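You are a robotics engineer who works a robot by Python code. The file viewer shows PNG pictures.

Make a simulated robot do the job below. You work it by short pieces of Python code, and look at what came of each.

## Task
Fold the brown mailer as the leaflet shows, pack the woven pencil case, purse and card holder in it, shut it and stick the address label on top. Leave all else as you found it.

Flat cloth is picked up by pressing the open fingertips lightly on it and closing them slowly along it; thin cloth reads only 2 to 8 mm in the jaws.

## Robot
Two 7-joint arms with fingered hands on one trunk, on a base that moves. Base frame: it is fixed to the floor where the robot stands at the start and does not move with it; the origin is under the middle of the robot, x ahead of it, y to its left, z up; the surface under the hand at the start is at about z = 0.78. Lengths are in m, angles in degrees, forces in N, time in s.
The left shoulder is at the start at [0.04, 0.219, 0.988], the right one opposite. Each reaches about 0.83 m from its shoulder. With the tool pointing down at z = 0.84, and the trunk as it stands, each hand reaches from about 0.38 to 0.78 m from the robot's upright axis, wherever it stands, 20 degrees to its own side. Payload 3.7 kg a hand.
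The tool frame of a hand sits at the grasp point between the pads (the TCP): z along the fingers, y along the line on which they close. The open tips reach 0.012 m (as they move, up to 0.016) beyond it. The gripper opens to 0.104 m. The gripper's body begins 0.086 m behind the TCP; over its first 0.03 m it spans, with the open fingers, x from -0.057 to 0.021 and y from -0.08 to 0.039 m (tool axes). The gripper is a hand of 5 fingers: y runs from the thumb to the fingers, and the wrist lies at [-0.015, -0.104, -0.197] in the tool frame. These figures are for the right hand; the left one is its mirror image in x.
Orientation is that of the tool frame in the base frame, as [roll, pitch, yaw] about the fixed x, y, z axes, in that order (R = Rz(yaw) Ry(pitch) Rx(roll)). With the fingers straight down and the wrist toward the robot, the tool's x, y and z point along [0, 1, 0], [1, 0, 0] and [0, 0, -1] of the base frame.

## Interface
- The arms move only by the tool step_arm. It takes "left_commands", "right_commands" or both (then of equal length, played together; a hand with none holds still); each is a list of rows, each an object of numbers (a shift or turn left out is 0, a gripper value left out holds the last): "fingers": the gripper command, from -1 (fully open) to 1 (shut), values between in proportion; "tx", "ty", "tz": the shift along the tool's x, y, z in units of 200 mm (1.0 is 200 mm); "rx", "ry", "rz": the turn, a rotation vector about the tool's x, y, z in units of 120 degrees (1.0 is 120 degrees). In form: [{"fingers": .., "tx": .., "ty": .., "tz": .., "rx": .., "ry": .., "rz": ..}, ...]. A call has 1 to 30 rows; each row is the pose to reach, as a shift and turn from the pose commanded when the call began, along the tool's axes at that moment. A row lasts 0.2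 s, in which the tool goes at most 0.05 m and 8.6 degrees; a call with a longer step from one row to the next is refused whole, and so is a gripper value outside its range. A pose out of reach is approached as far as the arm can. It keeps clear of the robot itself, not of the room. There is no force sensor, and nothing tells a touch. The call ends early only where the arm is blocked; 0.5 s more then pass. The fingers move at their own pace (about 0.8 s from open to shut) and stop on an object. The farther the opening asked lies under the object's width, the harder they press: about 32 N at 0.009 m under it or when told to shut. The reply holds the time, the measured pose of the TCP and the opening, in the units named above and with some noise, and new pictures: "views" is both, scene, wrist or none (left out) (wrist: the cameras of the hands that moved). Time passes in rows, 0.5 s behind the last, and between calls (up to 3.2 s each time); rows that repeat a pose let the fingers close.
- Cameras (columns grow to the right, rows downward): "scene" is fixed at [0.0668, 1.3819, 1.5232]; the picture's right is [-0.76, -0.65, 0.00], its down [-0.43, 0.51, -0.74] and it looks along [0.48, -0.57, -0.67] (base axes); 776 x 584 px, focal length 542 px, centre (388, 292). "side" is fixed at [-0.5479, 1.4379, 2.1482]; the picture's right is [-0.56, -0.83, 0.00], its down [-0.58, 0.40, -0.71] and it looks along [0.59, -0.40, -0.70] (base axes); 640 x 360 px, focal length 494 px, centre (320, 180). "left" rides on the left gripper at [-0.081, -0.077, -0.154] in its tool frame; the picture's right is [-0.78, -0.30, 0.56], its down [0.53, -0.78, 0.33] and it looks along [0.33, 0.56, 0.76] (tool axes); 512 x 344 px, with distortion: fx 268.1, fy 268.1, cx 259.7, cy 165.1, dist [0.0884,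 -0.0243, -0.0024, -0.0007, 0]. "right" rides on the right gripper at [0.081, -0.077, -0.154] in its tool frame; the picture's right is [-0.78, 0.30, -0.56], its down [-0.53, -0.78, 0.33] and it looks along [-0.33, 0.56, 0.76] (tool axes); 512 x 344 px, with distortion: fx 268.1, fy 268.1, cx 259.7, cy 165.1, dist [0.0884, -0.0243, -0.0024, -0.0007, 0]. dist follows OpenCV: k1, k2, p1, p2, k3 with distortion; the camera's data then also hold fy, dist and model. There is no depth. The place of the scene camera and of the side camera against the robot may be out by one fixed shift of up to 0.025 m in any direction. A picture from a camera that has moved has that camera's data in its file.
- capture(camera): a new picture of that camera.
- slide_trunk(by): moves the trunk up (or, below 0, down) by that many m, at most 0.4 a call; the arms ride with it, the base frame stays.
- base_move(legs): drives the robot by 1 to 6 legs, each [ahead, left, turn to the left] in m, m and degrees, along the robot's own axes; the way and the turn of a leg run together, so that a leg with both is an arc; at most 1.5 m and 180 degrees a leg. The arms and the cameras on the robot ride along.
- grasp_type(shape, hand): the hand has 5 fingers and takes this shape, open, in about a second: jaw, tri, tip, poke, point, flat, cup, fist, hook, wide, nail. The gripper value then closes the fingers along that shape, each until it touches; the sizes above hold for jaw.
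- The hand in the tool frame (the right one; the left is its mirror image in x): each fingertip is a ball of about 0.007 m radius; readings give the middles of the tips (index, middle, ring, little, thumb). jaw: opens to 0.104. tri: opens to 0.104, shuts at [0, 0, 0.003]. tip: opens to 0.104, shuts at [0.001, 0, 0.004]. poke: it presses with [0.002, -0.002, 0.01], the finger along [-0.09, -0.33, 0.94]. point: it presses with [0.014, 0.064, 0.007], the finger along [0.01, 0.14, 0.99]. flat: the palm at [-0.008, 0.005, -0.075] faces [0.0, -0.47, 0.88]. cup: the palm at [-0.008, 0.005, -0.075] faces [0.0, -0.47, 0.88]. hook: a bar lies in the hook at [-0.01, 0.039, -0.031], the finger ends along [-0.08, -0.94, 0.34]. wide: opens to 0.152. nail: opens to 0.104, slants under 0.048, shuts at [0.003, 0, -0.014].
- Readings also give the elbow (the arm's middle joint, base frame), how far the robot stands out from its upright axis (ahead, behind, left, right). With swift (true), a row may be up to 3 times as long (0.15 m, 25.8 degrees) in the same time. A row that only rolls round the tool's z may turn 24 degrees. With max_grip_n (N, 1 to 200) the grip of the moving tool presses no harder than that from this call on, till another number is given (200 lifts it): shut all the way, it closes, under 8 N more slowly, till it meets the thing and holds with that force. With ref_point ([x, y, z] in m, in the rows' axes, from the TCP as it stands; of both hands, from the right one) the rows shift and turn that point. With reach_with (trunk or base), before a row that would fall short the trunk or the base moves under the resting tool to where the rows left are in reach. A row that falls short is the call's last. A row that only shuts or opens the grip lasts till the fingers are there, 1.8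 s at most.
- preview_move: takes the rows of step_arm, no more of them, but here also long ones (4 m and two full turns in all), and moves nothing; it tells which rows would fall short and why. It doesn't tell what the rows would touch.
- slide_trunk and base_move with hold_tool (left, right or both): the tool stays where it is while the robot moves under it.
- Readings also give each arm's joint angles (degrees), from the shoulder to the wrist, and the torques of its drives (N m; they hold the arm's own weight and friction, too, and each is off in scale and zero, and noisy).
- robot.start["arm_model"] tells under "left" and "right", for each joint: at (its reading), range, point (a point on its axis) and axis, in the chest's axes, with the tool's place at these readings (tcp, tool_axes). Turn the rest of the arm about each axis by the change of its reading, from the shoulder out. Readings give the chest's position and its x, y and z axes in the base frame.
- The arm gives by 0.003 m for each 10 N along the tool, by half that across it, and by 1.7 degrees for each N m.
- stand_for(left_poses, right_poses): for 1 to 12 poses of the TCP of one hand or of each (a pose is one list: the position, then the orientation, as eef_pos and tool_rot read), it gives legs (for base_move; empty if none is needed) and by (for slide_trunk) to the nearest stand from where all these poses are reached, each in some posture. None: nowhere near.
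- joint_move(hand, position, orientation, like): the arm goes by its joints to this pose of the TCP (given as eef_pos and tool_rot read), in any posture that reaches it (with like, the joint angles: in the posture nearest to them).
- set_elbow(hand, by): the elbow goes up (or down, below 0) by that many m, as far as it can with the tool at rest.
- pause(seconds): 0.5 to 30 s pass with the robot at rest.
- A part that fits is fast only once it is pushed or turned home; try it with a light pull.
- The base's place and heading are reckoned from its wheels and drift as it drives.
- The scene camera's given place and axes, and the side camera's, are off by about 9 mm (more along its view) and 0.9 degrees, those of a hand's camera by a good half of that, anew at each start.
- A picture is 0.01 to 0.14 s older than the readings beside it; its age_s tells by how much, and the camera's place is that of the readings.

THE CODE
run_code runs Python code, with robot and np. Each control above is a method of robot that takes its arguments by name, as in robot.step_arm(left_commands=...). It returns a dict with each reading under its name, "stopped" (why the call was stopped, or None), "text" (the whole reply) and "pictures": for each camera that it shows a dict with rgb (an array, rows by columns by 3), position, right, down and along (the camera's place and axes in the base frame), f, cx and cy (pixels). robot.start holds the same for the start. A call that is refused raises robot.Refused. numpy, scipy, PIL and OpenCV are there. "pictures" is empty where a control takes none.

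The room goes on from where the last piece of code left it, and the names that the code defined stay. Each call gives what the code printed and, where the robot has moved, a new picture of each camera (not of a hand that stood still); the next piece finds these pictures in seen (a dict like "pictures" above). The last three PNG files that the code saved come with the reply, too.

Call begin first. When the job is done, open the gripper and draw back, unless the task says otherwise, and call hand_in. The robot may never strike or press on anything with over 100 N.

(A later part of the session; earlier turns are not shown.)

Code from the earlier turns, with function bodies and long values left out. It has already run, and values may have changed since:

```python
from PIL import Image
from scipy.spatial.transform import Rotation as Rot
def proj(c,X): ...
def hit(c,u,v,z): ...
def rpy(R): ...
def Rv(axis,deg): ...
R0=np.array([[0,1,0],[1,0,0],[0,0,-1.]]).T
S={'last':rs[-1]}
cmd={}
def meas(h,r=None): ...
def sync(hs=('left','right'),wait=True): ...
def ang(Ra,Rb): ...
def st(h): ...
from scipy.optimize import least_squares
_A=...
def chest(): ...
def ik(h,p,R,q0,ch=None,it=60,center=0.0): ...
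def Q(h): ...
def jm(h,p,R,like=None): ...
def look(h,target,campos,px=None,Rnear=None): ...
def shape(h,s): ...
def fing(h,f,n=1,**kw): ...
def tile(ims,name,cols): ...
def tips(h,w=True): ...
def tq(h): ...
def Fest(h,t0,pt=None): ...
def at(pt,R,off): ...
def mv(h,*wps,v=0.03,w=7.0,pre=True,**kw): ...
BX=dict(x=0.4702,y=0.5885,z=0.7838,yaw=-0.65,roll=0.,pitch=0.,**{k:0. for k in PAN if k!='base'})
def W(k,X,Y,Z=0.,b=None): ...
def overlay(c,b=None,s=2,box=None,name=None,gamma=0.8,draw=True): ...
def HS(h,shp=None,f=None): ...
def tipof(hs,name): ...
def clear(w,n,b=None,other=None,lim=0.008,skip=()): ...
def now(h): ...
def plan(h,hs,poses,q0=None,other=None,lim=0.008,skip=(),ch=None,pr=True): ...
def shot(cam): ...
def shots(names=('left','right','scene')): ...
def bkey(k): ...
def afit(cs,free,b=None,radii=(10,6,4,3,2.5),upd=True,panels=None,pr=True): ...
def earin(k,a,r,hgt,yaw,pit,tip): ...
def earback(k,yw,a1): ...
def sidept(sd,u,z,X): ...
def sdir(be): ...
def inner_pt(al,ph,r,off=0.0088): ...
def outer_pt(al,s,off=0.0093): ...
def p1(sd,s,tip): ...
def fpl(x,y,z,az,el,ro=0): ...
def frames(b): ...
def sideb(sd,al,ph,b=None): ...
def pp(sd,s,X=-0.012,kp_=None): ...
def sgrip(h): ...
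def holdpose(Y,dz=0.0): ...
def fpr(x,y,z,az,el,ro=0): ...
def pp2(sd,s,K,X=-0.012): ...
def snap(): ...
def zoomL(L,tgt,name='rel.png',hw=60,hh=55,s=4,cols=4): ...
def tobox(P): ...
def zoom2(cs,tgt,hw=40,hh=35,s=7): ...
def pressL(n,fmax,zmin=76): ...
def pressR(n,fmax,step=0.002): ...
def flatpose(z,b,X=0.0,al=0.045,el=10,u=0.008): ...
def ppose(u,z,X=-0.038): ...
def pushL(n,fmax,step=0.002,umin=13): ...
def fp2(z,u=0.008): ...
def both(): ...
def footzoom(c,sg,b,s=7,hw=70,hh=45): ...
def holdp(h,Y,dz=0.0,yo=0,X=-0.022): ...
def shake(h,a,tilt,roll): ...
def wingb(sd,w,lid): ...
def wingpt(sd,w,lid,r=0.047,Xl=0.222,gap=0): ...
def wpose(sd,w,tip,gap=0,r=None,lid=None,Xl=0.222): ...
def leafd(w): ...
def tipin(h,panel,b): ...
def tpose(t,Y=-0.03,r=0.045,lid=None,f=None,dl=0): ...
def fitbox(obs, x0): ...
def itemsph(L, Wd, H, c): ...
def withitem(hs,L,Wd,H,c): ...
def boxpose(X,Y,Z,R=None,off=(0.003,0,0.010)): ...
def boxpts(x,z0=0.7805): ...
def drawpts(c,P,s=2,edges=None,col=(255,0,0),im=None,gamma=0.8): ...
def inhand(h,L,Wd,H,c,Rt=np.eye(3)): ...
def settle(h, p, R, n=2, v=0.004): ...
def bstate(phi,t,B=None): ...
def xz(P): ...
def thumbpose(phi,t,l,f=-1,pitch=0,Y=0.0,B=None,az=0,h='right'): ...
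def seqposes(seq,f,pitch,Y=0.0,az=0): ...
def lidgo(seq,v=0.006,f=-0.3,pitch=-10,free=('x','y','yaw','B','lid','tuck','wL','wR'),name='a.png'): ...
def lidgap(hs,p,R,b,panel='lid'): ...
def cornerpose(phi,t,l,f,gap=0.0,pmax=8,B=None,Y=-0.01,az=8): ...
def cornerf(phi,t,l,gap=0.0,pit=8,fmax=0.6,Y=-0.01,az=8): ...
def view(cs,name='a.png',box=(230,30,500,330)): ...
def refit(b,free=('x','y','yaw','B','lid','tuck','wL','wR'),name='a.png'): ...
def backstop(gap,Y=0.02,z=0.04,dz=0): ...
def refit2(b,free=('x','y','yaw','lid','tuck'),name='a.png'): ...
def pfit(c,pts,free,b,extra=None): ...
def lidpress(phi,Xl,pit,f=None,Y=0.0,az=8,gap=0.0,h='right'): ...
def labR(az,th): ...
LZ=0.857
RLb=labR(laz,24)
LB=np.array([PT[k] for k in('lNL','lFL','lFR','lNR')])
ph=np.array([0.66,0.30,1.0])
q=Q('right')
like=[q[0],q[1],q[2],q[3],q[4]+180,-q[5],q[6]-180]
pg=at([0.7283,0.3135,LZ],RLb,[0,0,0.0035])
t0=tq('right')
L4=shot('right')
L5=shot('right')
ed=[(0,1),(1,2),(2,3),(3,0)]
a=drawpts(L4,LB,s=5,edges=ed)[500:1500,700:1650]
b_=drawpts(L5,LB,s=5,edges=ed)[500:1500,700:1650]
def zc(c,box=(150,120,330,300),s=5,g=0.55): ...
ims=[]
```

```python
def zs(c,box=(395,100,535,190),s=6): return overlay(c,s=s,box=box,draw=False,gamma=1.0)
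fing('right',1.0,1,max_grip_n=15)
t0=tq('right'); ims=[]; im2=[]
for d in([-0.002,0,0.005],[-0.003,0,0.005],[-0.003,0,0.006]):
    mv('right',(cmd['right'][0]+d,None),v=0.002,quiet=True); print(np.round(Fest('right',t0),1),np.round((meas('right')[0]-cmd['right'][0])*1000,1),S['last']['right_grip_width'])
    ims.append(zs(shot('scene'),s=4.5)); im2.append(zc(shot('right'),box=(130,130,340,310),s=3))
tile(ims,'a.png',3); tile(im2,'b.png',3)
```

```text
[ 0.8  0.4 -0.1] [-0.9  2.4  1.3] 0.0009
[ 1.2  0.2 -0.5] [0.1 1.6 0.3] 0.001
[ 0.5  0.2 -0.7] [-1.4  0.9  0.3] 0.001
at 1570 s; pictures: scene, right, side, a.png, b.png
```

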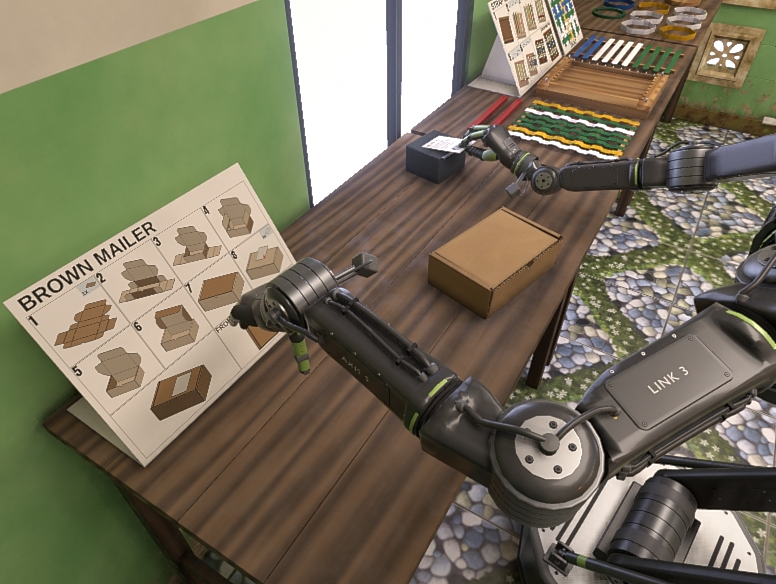

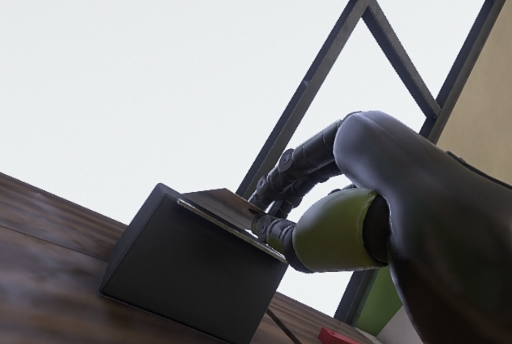

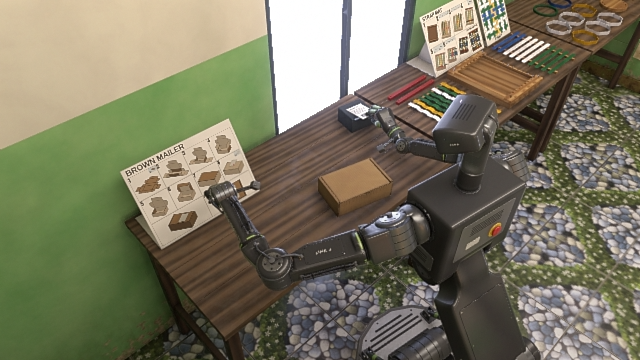

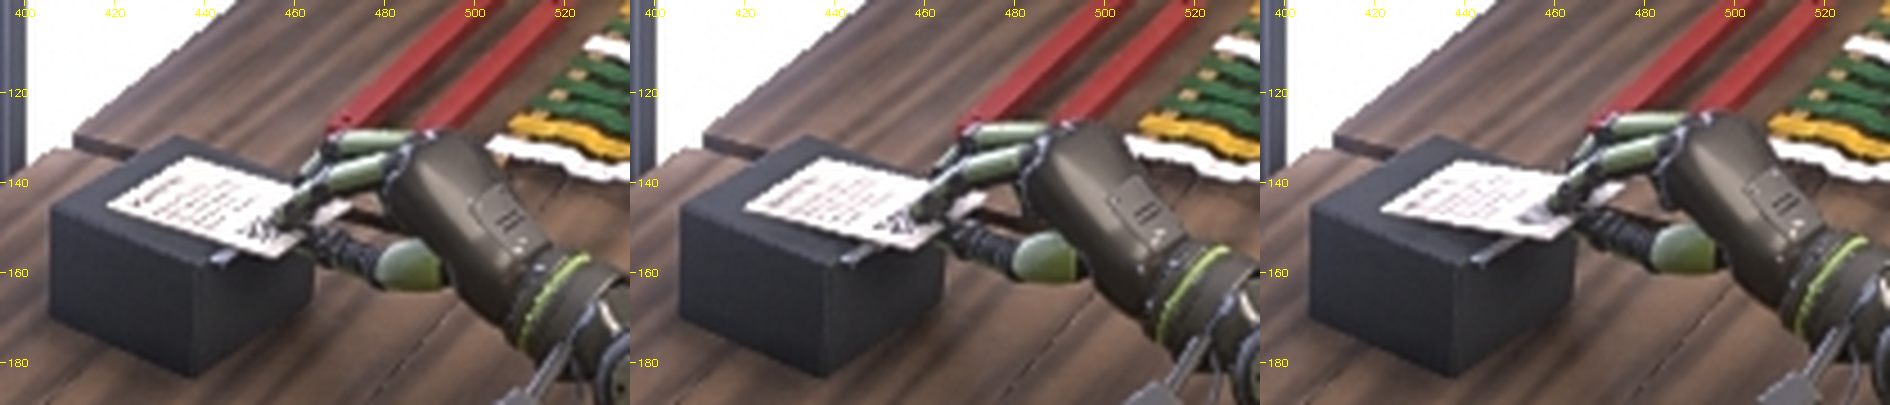

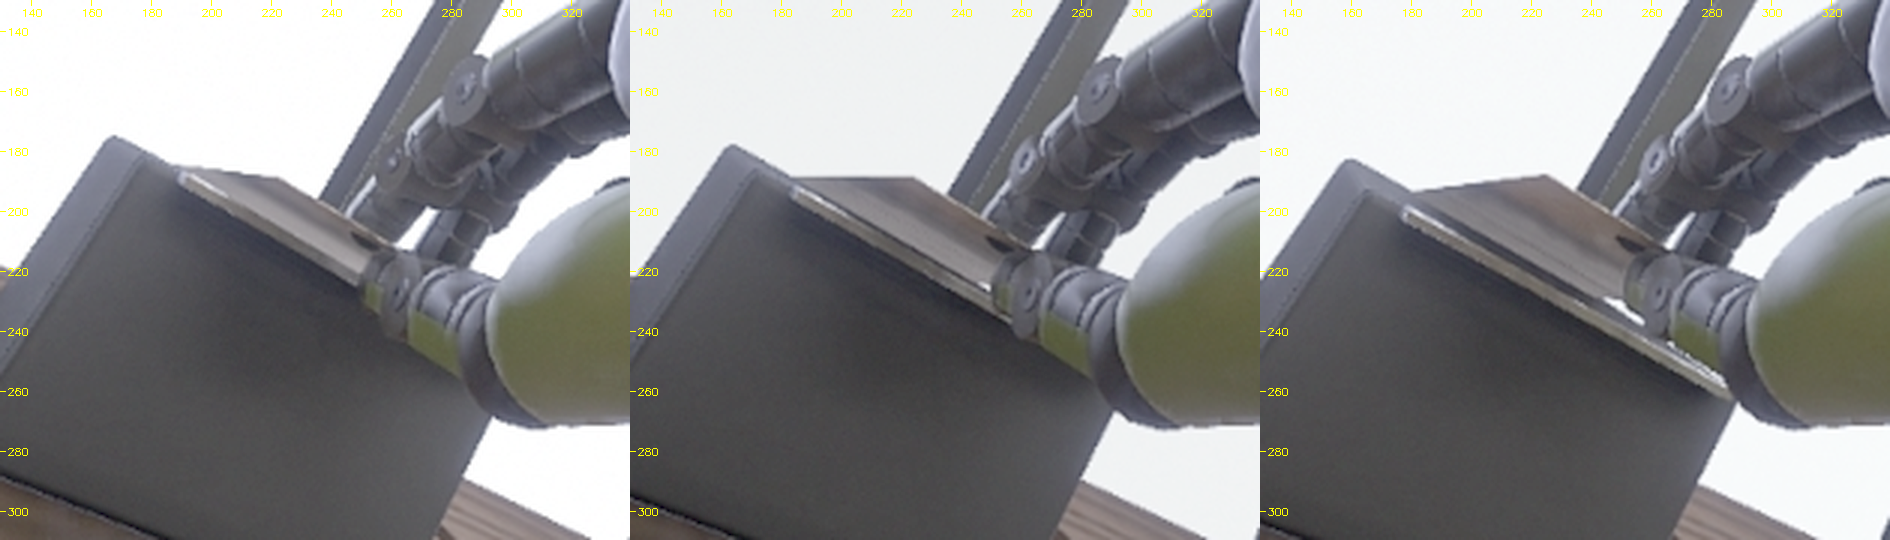

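```python
ims=[]; im2=[]
for d in([-0.006,0,0.02],[-0.008,0,0.025],[-0.015,0,0.04]):
    mv('right',(cmd['right'][0]+d,None),v=0.005,quiet=True); print(np.round(Fest('right',t0),1),S['last']['right_grip_width'])
    ims.append(zs(shot('scene'),box=(395,80,535,190),s=4.5)); c=shot('right'); im2.append(zc(c,box=(130,130,340,340),s=3))
tile(ims,'a.png',3); tile(im2,'b.png',3)
```

```text
[ 3.2  0.7 -1.1] 0.001
[ 2.2  0.1 -1.6] 0.0011
[ 7.1  0.2 -1.9] 0.0011
at 1576 s; pictures: scene, right, side, a.png, b.png
```

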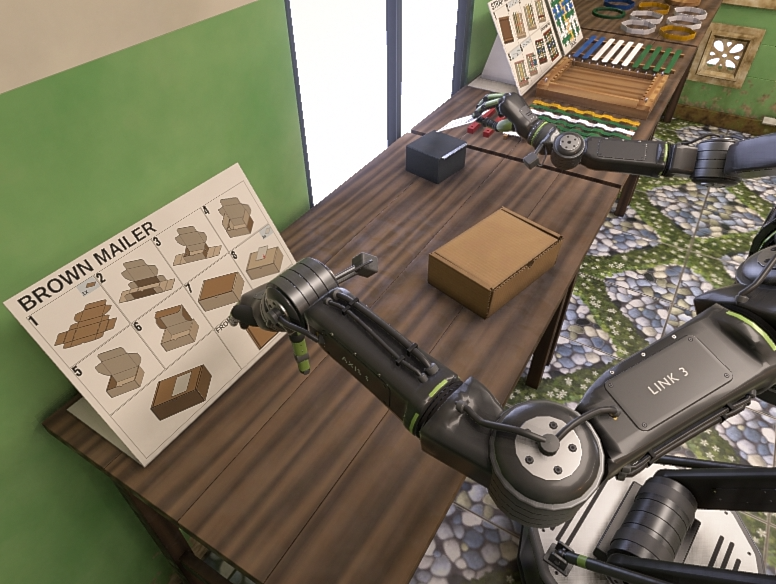

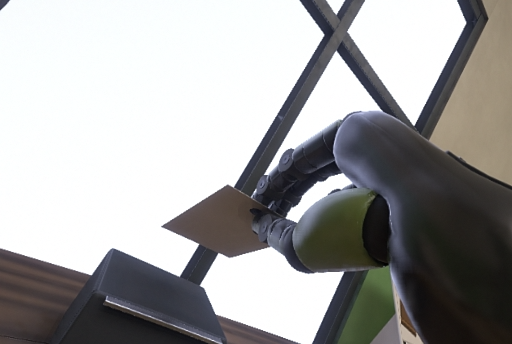

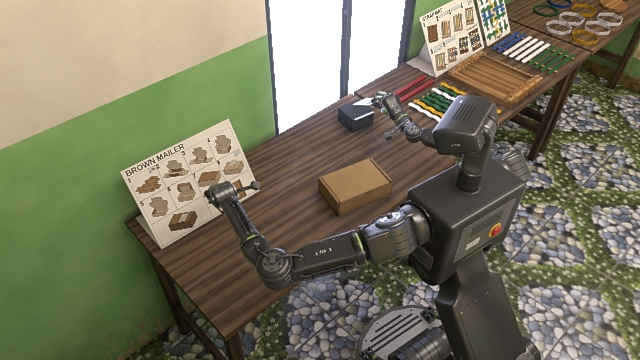

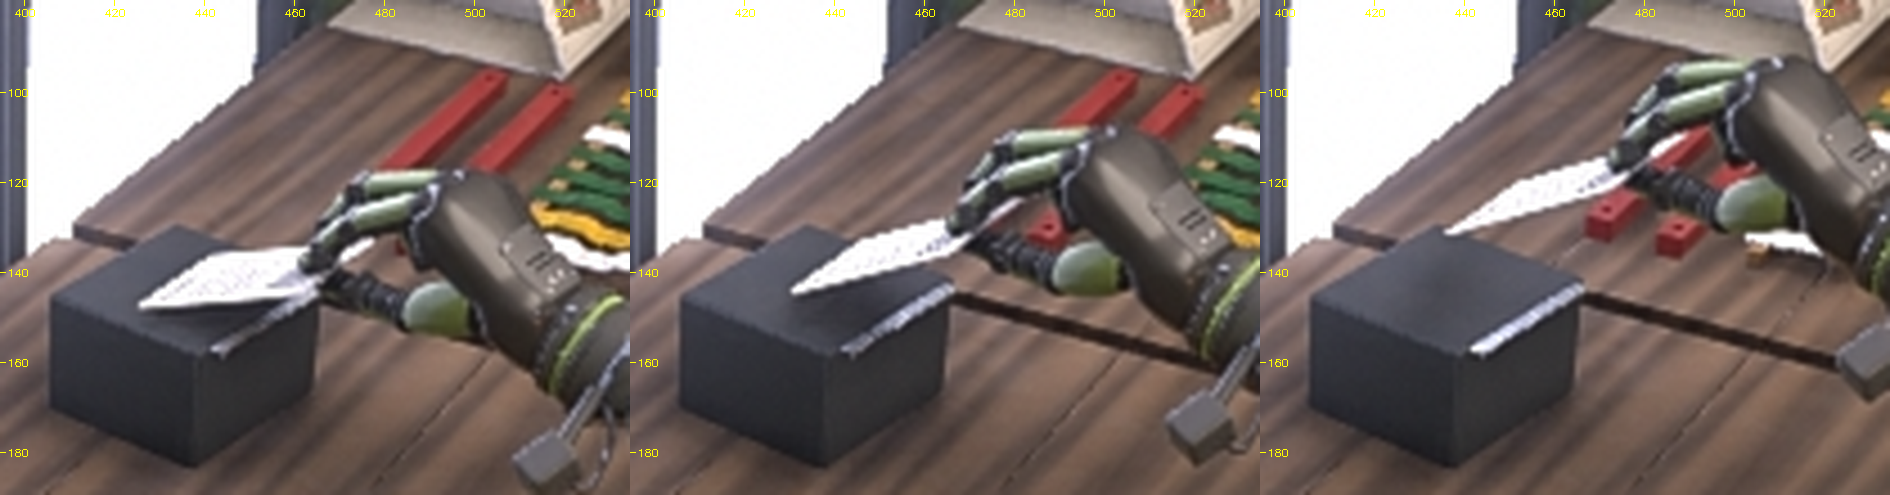

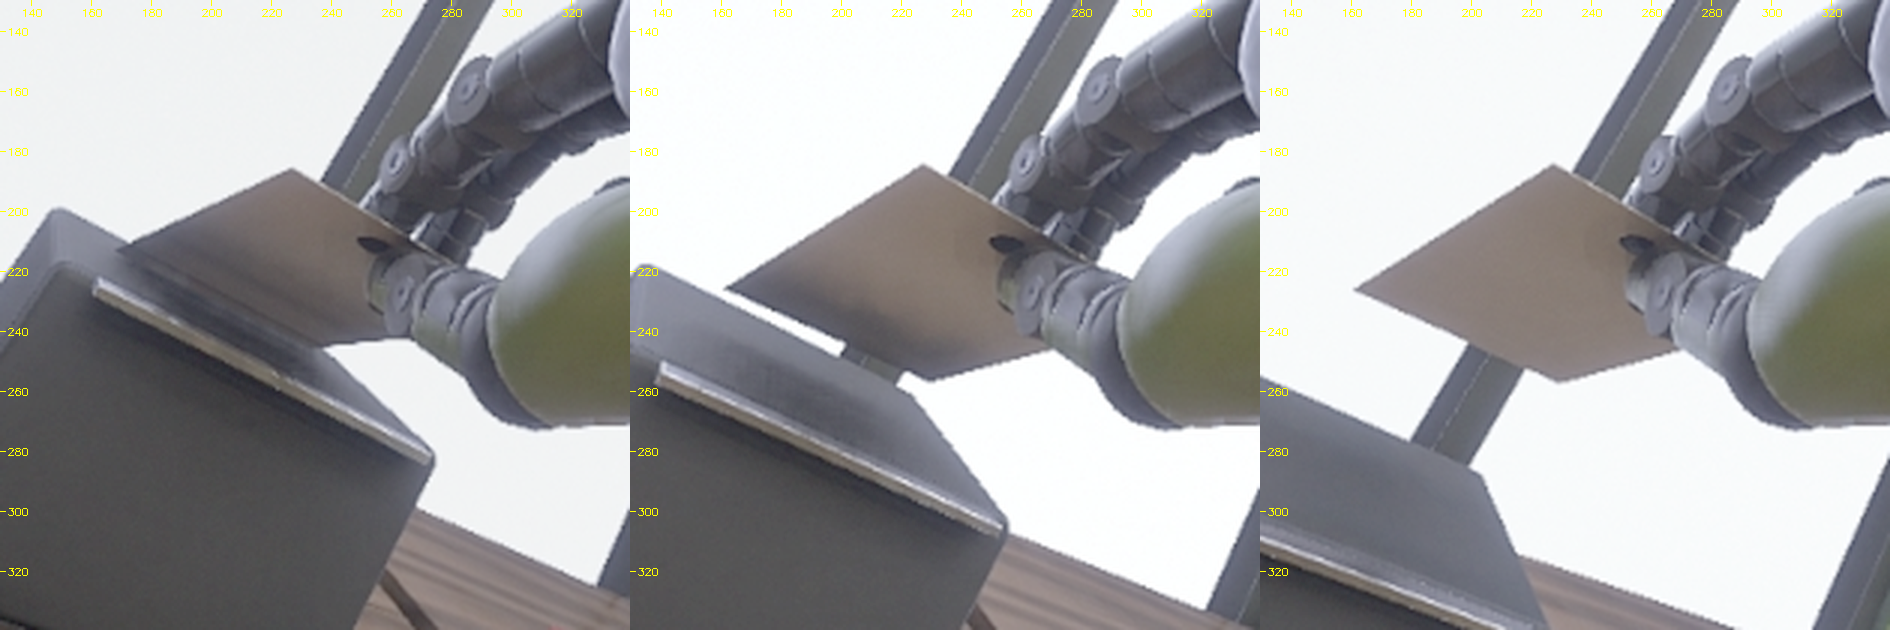

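```python
LL,LW=0.1125,0.0753
def labcorn(x,p=np.zeros(3),R=np.eye(3)):
    # x: near-edge centre in tool frame (3), rotvec (3); corners NL,FL,FR,NR
    Rr=Rot.from_rotvec(x[3:6]).as_matrix()
    return np.array([p+R@(x[:3]+Rr@np.array([sx*LW/2,0,z])) for sx,z in[(1,0),(1,LL),(-1,LL),(-1,0)]])
pT,RT=meas('right'); tp=tips('right',False); print(tp[[0,1,4]])
pin=(tp[:2].mean(0)+tp[4])/2
def f_(x):
    C=labcorn(x,pT,RT); n=Rot.from_rotvec(x[3:6]).as_matrix()[:,1]
    return np.concatenate([proj(c,C[0])-[227.3,184.3],proj(c,C[1])-[160.7,226.3],proj(c,C[2])-[229.7,257.3],[1000*(n@(pin-x[:3]))]])
s=least_squares(f_,[0,0,-0.01,0,0,0],x_scale=[.001]*3+[.01]*3); LX=s.x; print(np.round(LX[:3]*1000,1),np.round(np.degrees(LX[3:]),1),np.round(s.fun,1))
print(np.round(labcorn(LX,pT,RT),4))
c0,Rc=chest()
Rr_=labR(BX['yaw'],20); pr=W('base',-0.045,0,0.078+0.02)
hsL=HS('left','tri',1) if False else HS('left','jaw',0.9)
res=[]
for bx in(-0.22,-0.16,-0.10,-0.05):
  for by in(0.6,0.7,0.8,0.9):
    for hd in(0,-15,-30):
      for dz in(0,-0.08):
        ch=(np.array([bx,by,c0[2]+dz]),Rv('z',hd))
        q,e,m,pts=ik('right',pr,Rr_,np.array([0,50,-50,110,90,30,-30.]),ch=ch,center=0.3,it=40)
        if e>0.002: continue
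        dr=min(np.linalg.norm((pts[3]*(1-t)+pts[5]*t-ch[0])[:2]) for t in np.linspace(0,1,5))
        for az in(-45,-70):
            Rl=Rv('z',az)@R0; pl=W('base',0.046,0,0.078+0.012)
            ql,el,ml,ptl=ik('left',pl,Rl,np.array([70,40,-70,80,80,-60,0.]),ch=ch,center=0.3,it=40)
            if el>0.002: continue
            res.append((min(m,ml,(dr-0.2)*300),bx,by,hd,dz,az,round(m),round(ml),round(dr,3),np.round(q).astype(int).tolist(),np.round(ql).astype(int).tolist()))
res.sort(key=lambda r:-r[0])
for r in res[:14]: print(*r[1:])
```

```text
[[ 0.0074  0.0053  0.0026]
 [-0.0095  0.0075  0.0026]
 [ 0.     -0.0044  0.0028]]
[ -1.5   2.  -10.1] [ 5.6  2.2 -3.4] [ 0.  -0.2  0.5  0.4 -0.6 -0.3  0.3]
[[0.6772 0.3499 0.9647]
 [0.7751 0.3522 0.9093]
 [0.7784 0.277  0.912 ]
 [0.6805 0.2747 0.9673]]
-0.05 0.9 -30 -0.08 -70 37 36 0.369 [25, 30, -49, 107, 111, 27, -79] [82, 13, -73, 61, 72, -62, 6]
-0.1 0.8 -30 -0.08 -45 36 47 0.317 [28, 13, -56, 100, 112, 34, -90] [82, 29, -75, 78, 60, -68, 35]
-0.1 0.8 -30 -0.08 -70 36 51 0.317 [28, 13, -56, 100, 112, 34, -90] [79, 29, -70, 70, 77, -64, -2]
-0.05 0.9 -30 0 -70 49 35 0.357 [20, 27, -51, 95, 80, 29, -51] [74, 12, -74, 58, 68, -55, 5]
-0.05 0.9 -30 -0.08 -45 37 34 0.369 [25, 30, -49, 107, 111, 27, -79] [84, 11, -78, 66, 56, -69, 42]
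-0.05 0.9 -30 0 -45 49 34 0.357 [20, 27, -51, 95, 80, 29, -51] [75, 11, -78, 64, 49, -62, 42]
-0.1 0.9 -30 -0.08 -45 46 31 0.375 [30, 23, -49, 97, 108, 24, -77] [84, 8, -76, 52, 60, -64, 30]
-0.16 0.7 -15 -0.08 -45 31 39 0.307 [28, 8, -54, 95, 109, 46, -94] [82, 16, -72, 56, 69, -62, 10]
-0.16 0.7 -15 -0.08 -70 31 34 0.307 [28, 8, -54, 95, 109, 46, -94] [83, 11, -66, 40, 87, -66, -32]
-0.05 0.8 -15 0 -70 36 31 0.304 [7, 28, -47, 108, 90, 42, -73] [74, 8, -75, 62, 73, -56, -4]
-0.1 0.9 -30 -0.08 -70 46 31 0.375 [30, 23, -49, 97, 108, 24, -77] [83, 8, -70, 42, 77, -61, -9]
-0.05 0.8 -15 0 -45 36 30 0.304 [7, 28, -47, 108, 90, 42, -73] [74, 7, -79, 70, 52, -61, 35]
-0.05 0.8 -30 -0.08 -45 34 44 0.301 [23, 19, -57, 110, 113, 36, -93] [82, 30, -78, 90, 57, -71, 45]
-0.05 0.8 -30 -0.08 -70 34 51 0.301 [23, 19, -57, 110, 113, 36, -93] [79, 32, -72, 84, 73, -64, 10]
at 1576 s; pictures: none, as the robot has not moved
```

```python
mv('left',(np.array([0.37,0.97,1.0]),Rv('z',-10)@R0,0.9))
mv('right',(np.array([0.62,0.33,1.01]),RLb),(np.array([0.55,0.42,1.01]),labR(15,24)),v=0.02,w=5)
r=robot.base_move(legs=[[-0.06,0.204,0],[0,0,-29.5]]); S['last']=r; print(r['stopped'],r['text'][:400])
sync(); st('left'); st('right'); print(chest())
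```

```text
left pos [0.3721 0.9691 0.9985] rot [-179.9   -0.1   79.7] err mm [ 2.1 -0.9 -1.5] deg 0.3 w 0.005 q [57, 94, -48, 122, 83, -62, 23]
right pos [0.5509 0.4211 1.0117] rot [113.7   0.  105.2] err mm [0.9 1.1 1.7] deg 0.4 w 0.0011 q [35, 51, -51, 113, 131, 34, -78]
None t: 1583.5
left_eef_pos: [0.4433, 0.9263, 0.9987]
left_tool_rot: [-179.8, -0.2, 50.5]
left_grip_width: 0.0045
left_shape: jaw
left_fingertips: [[-0.0057, 0.0086, 0.0047], [0.0106, 0.0096, 0.003], [0.0268, 0.0098, 0.0015], [0.0437, 0.0125, -0.0118], [0.0002, -0.0105, 0.0037]]
left_joint angles: [56.8, 93.5, -47.7, 122.3, 82.9, -62.2, 22.7]
left_joint torques: [5.2, 5.6, 9.39, -0.56, -0.43, 0.76, -0.
left pos [0.4433 0.9266 0.9987] rot [-179.9   -0.2   50.5] err mm [0. 0. 0.] deg 0.0 w 0.0045 q [57, 94, -48, 122, 83, -62, 23]
right pos [0.3325 0.36   1.0096] rot [113.9  -0.2  75.9] err mm [0. 0. 0.] deg 0.0 w 0.0011 q [36, 51, -51, 113, 132, 34, -78]
(array([-0.0931,  0.7987,  1.1455]), array([[ 0.8689,  0.495 ,  0.0012],
       [-0.495 ,  0.8689,  0.0001],
       [-0.001 , -0.0007,  1.    ]]))
at 1584 s; pictures: scene, right, left, side
```

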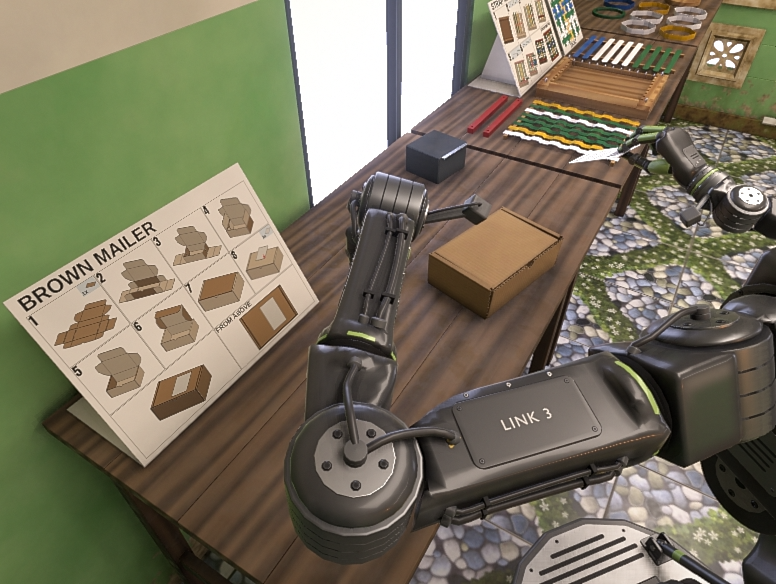

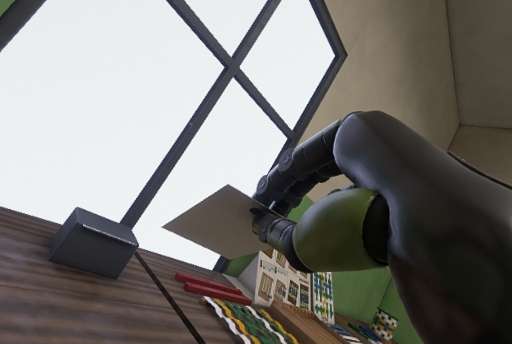

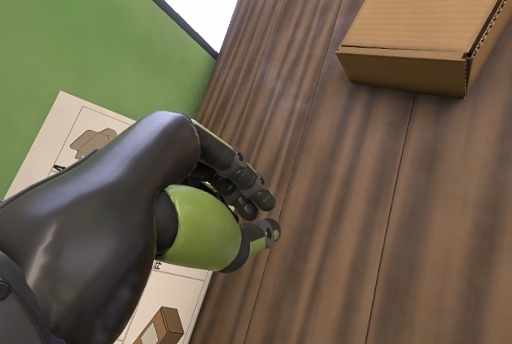

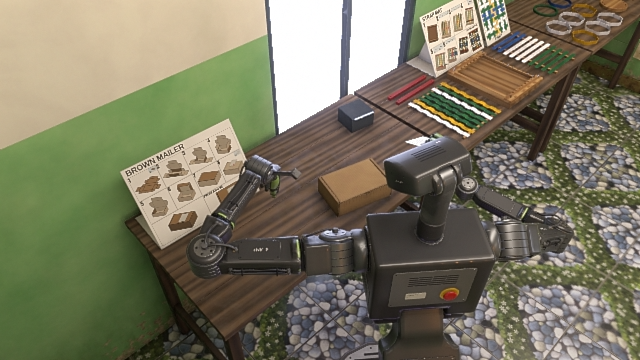

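```python
shape('left','poke'); sync('left',wait=False); print(tips('left',False))
pl,Rl=look('left',W('base',0,0,0.078),W('base',-0.03,0.16,0.36),Rnear=Rv('z',-55)@R0); print(pl,rpy(Rl))
wl=plan('left',HS('left'),[(pl,Rl)],lim=0.04); print(leafd(wl[0]))
mv('left',(pl,Rl))
cs=shots(('left','scene'))
b=afit(cs[:1],['x','y','yaw','F','B','lid'],panels=['base','F','B','lid','oL','oR','sL','sR'],upd=False)
cTop=cs[0]
tile([overlay(cs[0],b,s=3,box=(212,20,512,320),draw=d) for d in(False,True)],'a.png',2)
```

```text
[[-0.0021  0.0046  0.0047]
 [ 0.0084 -0.0035 -0.0432]
 [ 0.0249 -0.0073 -0.0491]
 [ 0.0376 -0.0093 -0.0552]
 [-0.0109  0.0007 -0.038 ]]
[0.525  0.6936 0.9769] [176.2073  12.0408  29.3813]
0 [0.525 0.694 0.977] ik ok m47 [68, 46, -51, 81, 83, -68, 1] {}
(np.float64(0.257), 'little2')
left pos [0.5278 0.6959 0.979 ] rot [176.5  12.3  29.3] err mm [2.8 2.3 2.1] deg 0.4 w 0.0 q [67, 45, -49, 81, 82, -70, 0]
{'x': 0.4575, 'y': 0.5835, 'yaw': -5.8, 'F': 85.7, 'B': 90.9, 'lid': 90.3} med 0.21 n 75
at 1588 s; pictures: scene, left, side, a.png
```

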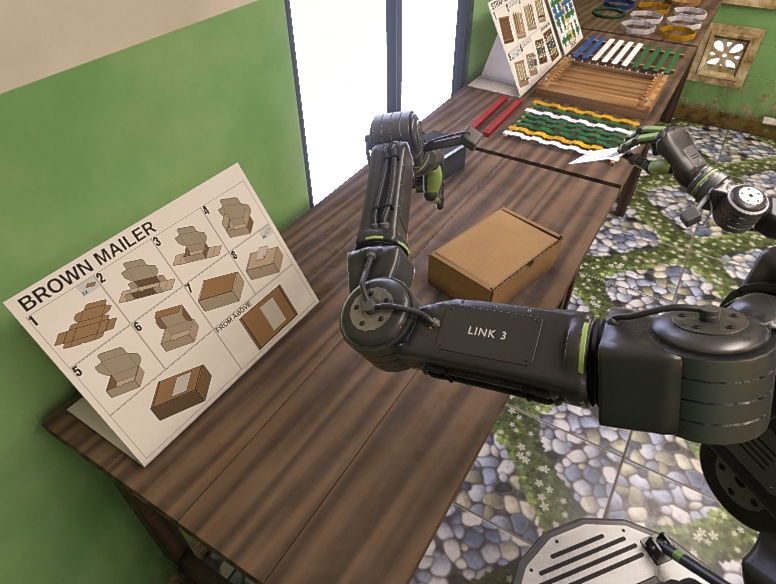

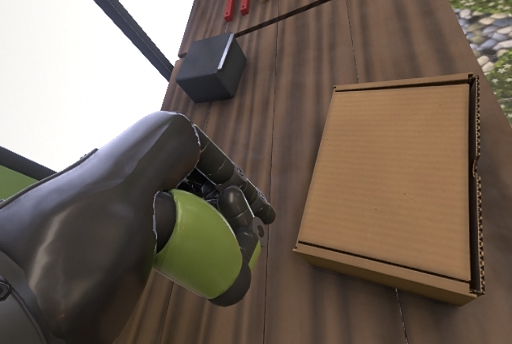

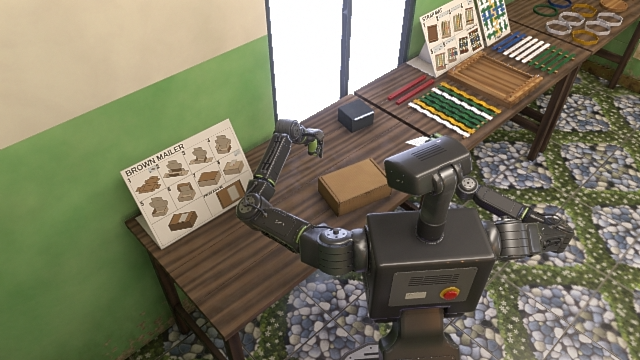

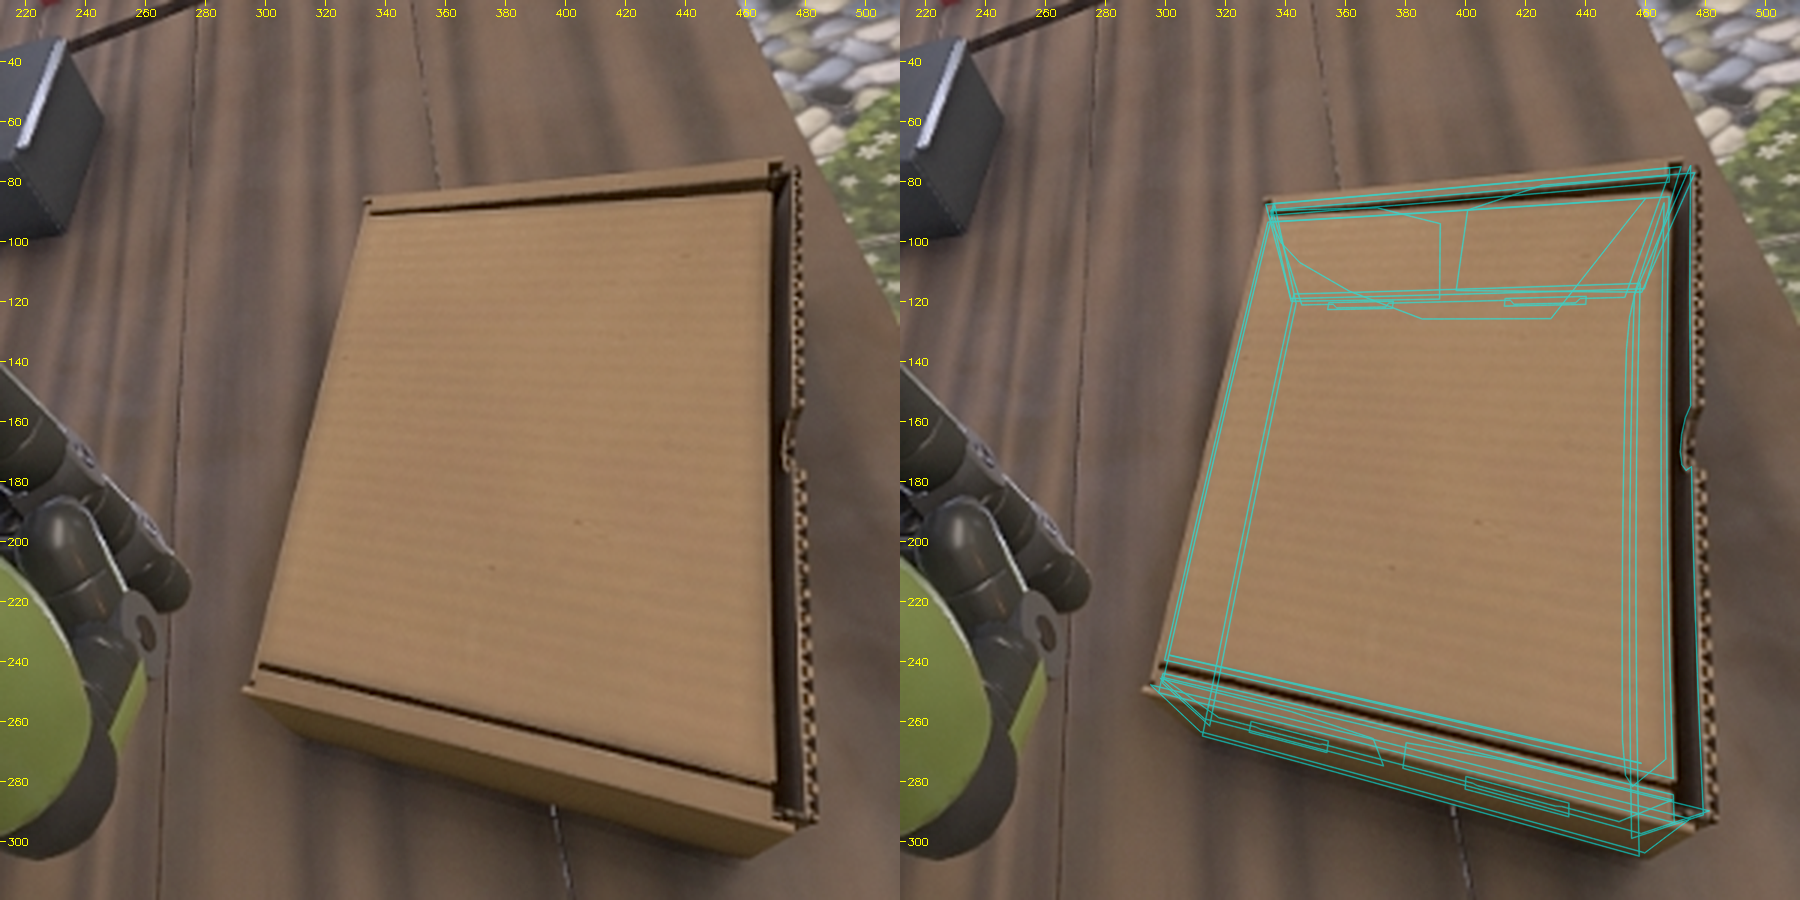

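```python
BX.update(b)
LC=np.array([hit(cTop,u,v,z) for u,v,z in[(335.7,91.7,0.861),(469,84,0.8535),(470.3,279.7,0.8535),(298.3,240.3,0.861)]])
print(np.round(LC,4),np.linalg.norm(LC[0]-LC[1]),np.linalg.norm(LC[3]-LC[2]),np.linalg.norm(LC[0]-LC[3]),np.linalg.norm(LC[1]-LC[2]))
Lc=LC.mean(0); ex=(LC[0]+LC[3]-LC[1]-LC[2]); ex/=np.linalg.norm(ex); ey=(LC[2]+LC[3]-LC[0]-LC[1]); ey-=ex*(ey@ex); ey/=np.linalg.norm(ey); ez=np.cross(ex,ey)
print(Lc,np.degrees(np.arctan2(ex[1],ex[0])),np.degrees(np.arctan2(-ey[0],ey[1])),xz(Lc))
RLid=np.c_[ex,ey,ez]
Rl0=Rot.from_rotvec(LX[3:]).as_matrix()   # label axes in tool frame: x left, y up, z toward far edge
def labpose(alpha,hgt,alpha_hand=None,shift=(0,0)):
    # label tilted alpha to the lid, far edge hgt above the lid; hand turned as for alpha_hand
    def Rlab(a): 
        a=np.radians(a); z=np.cos(a)*ex-np.sin(a)*ez; y=np.sin(a)*ex+np.cos(a)*ez; return np.c_[ey,y,z]
    far=Lc+ex*(LL/2+shift[0])+ey*shift[1]+ez*hgt
    Ra=Rlab(alpha); near=far-Ra[:,2]*LL
    pinw=near+Ra@(Rl0.T@(pin-LX[:3]))
    R=Rlab(alpha if alpha_hand is None else alpha_hand)@Rl0.T
    return pinw-R@pin,R
BX['lid']=182.8-BX['B']
hsR=HS('right')
pp=[labpose(22,0.06),labpose(22,0.015),labpose(22,0.0),labpose(16,0,22),labpose(13,0,22),labpose(11,0,22)]
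print(np.round(rpy(pp[0][1]),1))
hsK=HS('left'); RK=Rv('z',-70)@R0
pk=at(Lc+ex*(LL/2-0.009)+ez*0.010,RK,tipof(hsK,'indexT'))
wk=plan('left',hsK,[(pk,RK)],lim=0.02)
ws=plan('right',hsR,pp,lim=0.012,other=wk[0],q0=np.array([25,20,-50,100,100,30,-70.]))
```

```text
[[0.5136 0.4774 0.861 ]
 [0.3738 0.4892 0.8535]
 [0.3949 0.695  0.8535]
 [0.5368 0.6824 0.861 ]] 0.14053106503483123 0.14267146071258135 0.2063279401359552 0.20683818258368172
[0.4548 0.586  0.8573] -4.971397047344501 -4.974680016359773 [-3.   2.2 73.4]
[103.4  -2.6  82. ]
0 [0.504 0.583 0.874] ik ok m50 [67, 27, -62, 70, 67, -61, -4] {'lid:indexT': 6, 'lid:index2': 16, 'lid:index3': 9}
0 [0.411 0.591 0.952] ik ok m34 [24, 11, -56, 95, 90, 37, -72] {}
1 [0.413 0.591 0.908] ik ok m34 [25, 11, -60, 87, 81, 42, -60] {}
2 [0.414 0.591 0.893] ik ok m34 [25, 11, -62, 84, 79, 44, -56] {}
3 [0.411 0.591 0.883] ik ok m34 [25, 11, -63, 83, 78, 45, -55] {'F:thumb3': 11, 'F:thumb2': 7}
4 [0.41  0.591 0.877] ik ok m34 [25, 11, -63, 82, 77, 46, -54] {'F:thumb3': 6, 'F:thumb2': 3, 'lid:thumb3': 8, 'lid:thumb2': 8, 'tuck:thumb3': 10, 'tuck:thumb2': 10}
5 [0.41  0.591 0.874] ik ok m34 [25, 11, -63, 81, 77, 47, -53] {'F:thumb3': 4, 'F:thumb2': 0, 'lid:thumbT': 9, 'lid:thumb3': 5, 'lid:thumb2': 5, 'tuck:thumb3': 7, 'tuck:thumb2': 6}
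at 1588 s; pictures: none, as the robot has not moved
```

```python
AH=27
pp=[labpose(AH,0.07),labpose(AH,0.012),labpose(AH,0.0),labpose(16,0,AH),labpose(13,0,AH),labpose(11,0,AH)]
ws=plan('right',hsR,pp,lim=0.012,other=now('left'))
mv('right',(np.array([0.37,0.48,1.0]),labR(-10,22)),pp[0],v=0.018,w=4)
mv('right',pp[1],v=0.008)
cs=shots()
ed=[(0,1),(1,2),(2,3),(3,0)]
tgt=np.array([Lc+ex*sx*LL/2+ey*sy*LW/2 for sx,sy in[(-1,1),(1,1),(1,-1),(-1,-1)]])
def labview(cs,name='a.png'):
    C=labcorn(LX,*meas('right')); ims=[]
    for c,sl in zip(cs[:2],[(slice(60,960),slice(636,1536)),(slice(132,1032),slice(150,1050))]):
        im=drawpts(c,C,s=3,edges=ed); im=drawpts(c,tgt,s=3,edges=ed,col=(0,255,255),im=im); im=drawpts(c,LC,s=3,edges=ed,col=(0,255,0),im=im); ims.append(im[sl])
    tile(ims,name,2)
labview(cs)
```

```text
0 [0.414 0.591 0.971] ik ok m37 [31, 14, -61, 101, 111, 42, -87] {}
1 [0.417 0.591 0.913] ik ok m35 [26, 12, -60, 91, 94, 39, -72] {}
2 [0.417 0.591 0.901] ik ok m34 [25, 11, -59, 89, 91, 39, -69] {}
3 [0.411 0.591 0.883] ik ok m34 [24, 11, -60, 87, 86, 40, -65] {'F:thumb2': 10}
4 [0.41  0.591 0.878] ik ok m34 [23, 11, -60, 87, 85, 40, -63] {'F:thumb3': 8, 'F:thumb2': 5, 'lid:thumb3': 11, 'lid:thumb2': 11}
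5 [0.41  0.591 0.874] ik ok m34 [23, 11, -60, 86, 84, 41, -62] {'F:thumb3': 5, 'F:thumb2': 3, 'lid:thumbT': 9, 'lid:thumb3': 7, 'lid:thumb2': 7, 'tuck:thumb3': 9, 'tuck:thumb2': 9}
right pos [0.4122 0.5908 0.9723] rot [108.4  -2.5  82.1] err mm [-1.5 -0.1  1.5] deg 0.4 w 0.0015 q [34, 16, -65, 102, 113, 46, -84]
right pos [0.4146 0.5926 0.9146] rot [108.3  -2.5  82.2] err mm [-2.2  2.   1.7] deg 0.5 w 0.0015 q [31, 15, -67, 92, 100, 46, -71]
at 1594 s; pictures: scene, right, side, a.png
```

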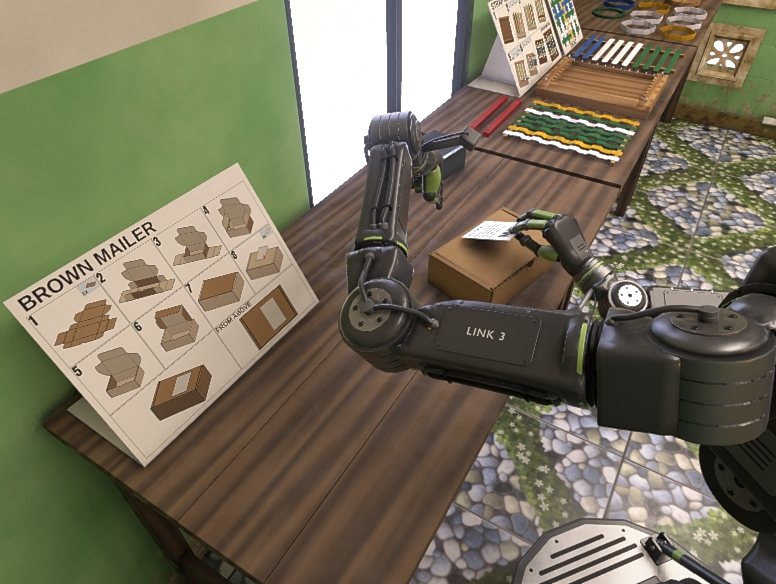

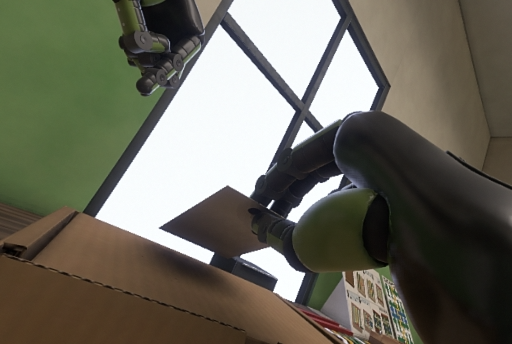

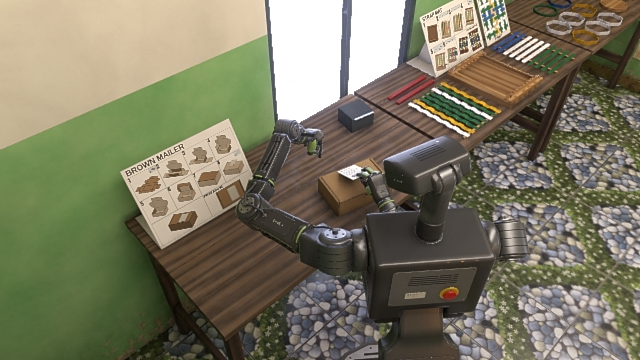

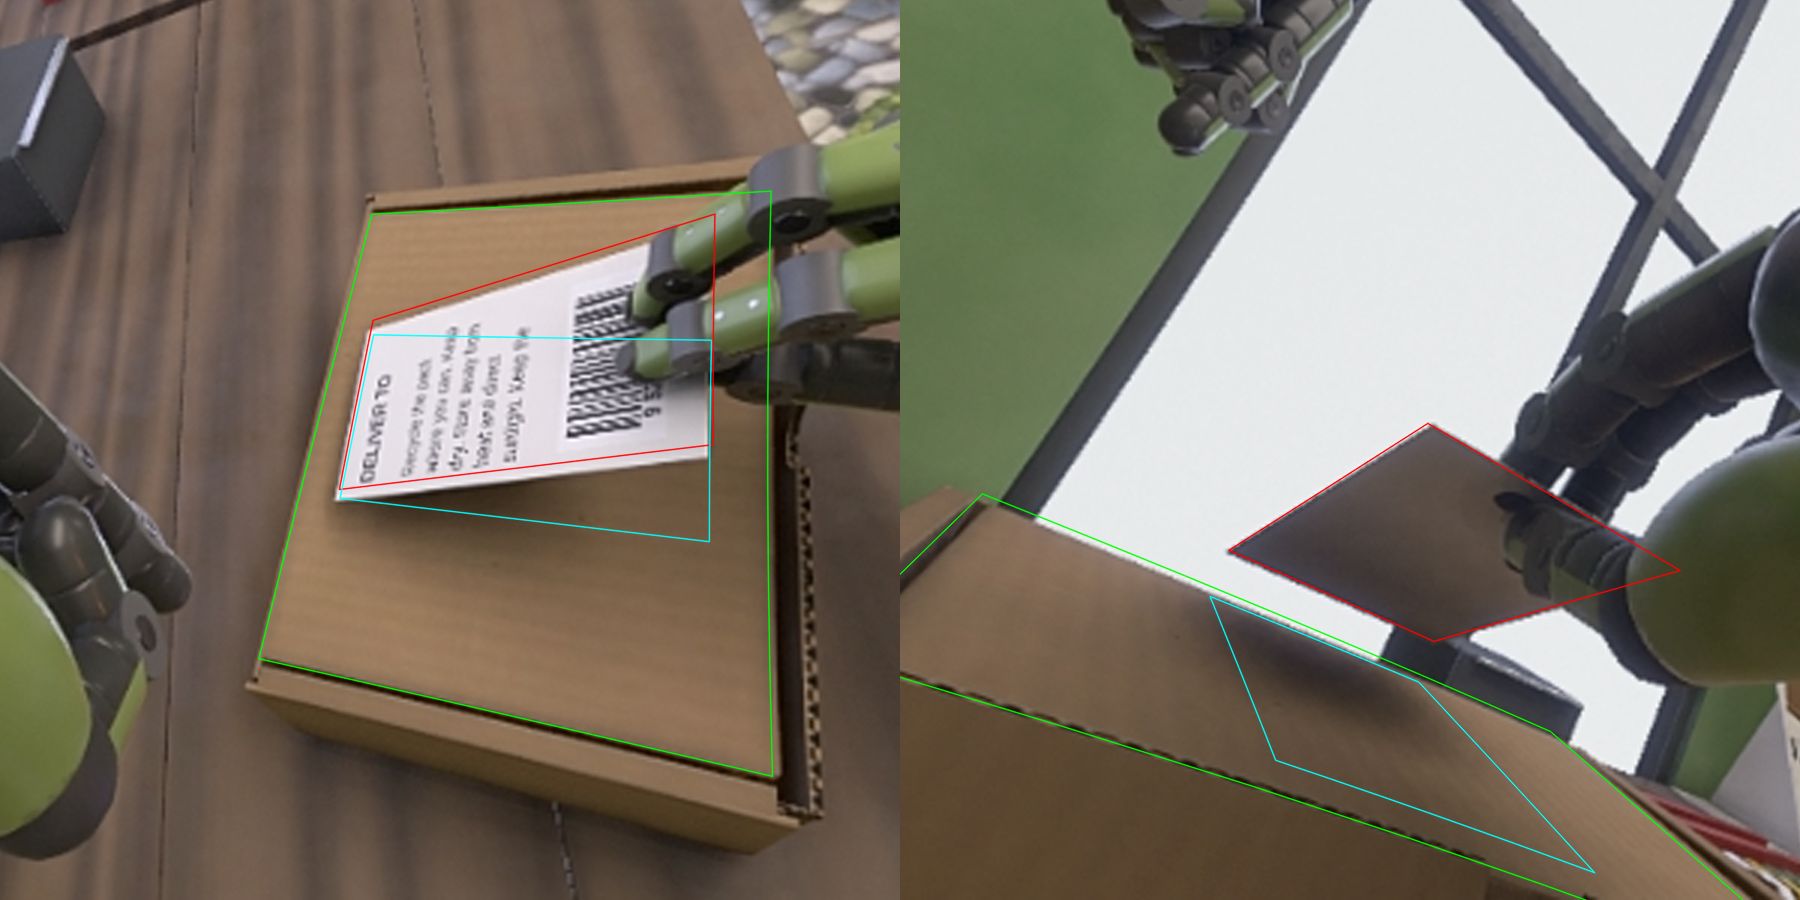

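```python
sh=(-0.0015,-0.004)
settle('right',*labpose(AH,0.004,shift=sh),v=0.003)
off=cmd['right'][0]-labpose(AH,0.004,shift=sh)[0]; print(off)
cs=shots(); labview(cs,'a.png')
t0=tq('right')
for a,hg in[(AH,-0.002),(24,-0.002),(21,-0.002),(18,-0.002),(15.5,-0.002)]:
    p,R=labpose(a,hg,AH,shift=sh); mv('right',(p+off,R),v=0.002,quiet=True); print(a,np.round(Fest('right',t0),1),np.round((meas('right')[0]-p)*1000,1),S['last']['right_grip_width'])
cs=shots(); labview(cs,'b.png')
```

```text
right pos [0.4141 0.5884 0.9062] rot [108.4  -2.5  82. ] err mm [-2.5  2.3  1.1] deg 0.3 w 0.0014 q [31, 15, -68, 91, 98, 46, -68]
[ 0.0013 -0.0006  0.0003]
27 [-0.7 -0.3 -0.2] [-1.2 -0.3  1.2] 0.0021
24 [-0.4  0.1  0. ] [-0.7 -0.4  1.7] 0.0021
21 [-2.1 -0.5 -0.1] [-0.6 -0.8  1.4] 0.0016
18 [ 0.9 -0.1 -0. ] [-0.2 -0.4  1. ] 0.0002
15.5 [-1.8 -0.3  0.4] [-1.9  2.   1. ] 0.0002
at 1601 s; pictures: scene, right, side, a.png, b.png
```

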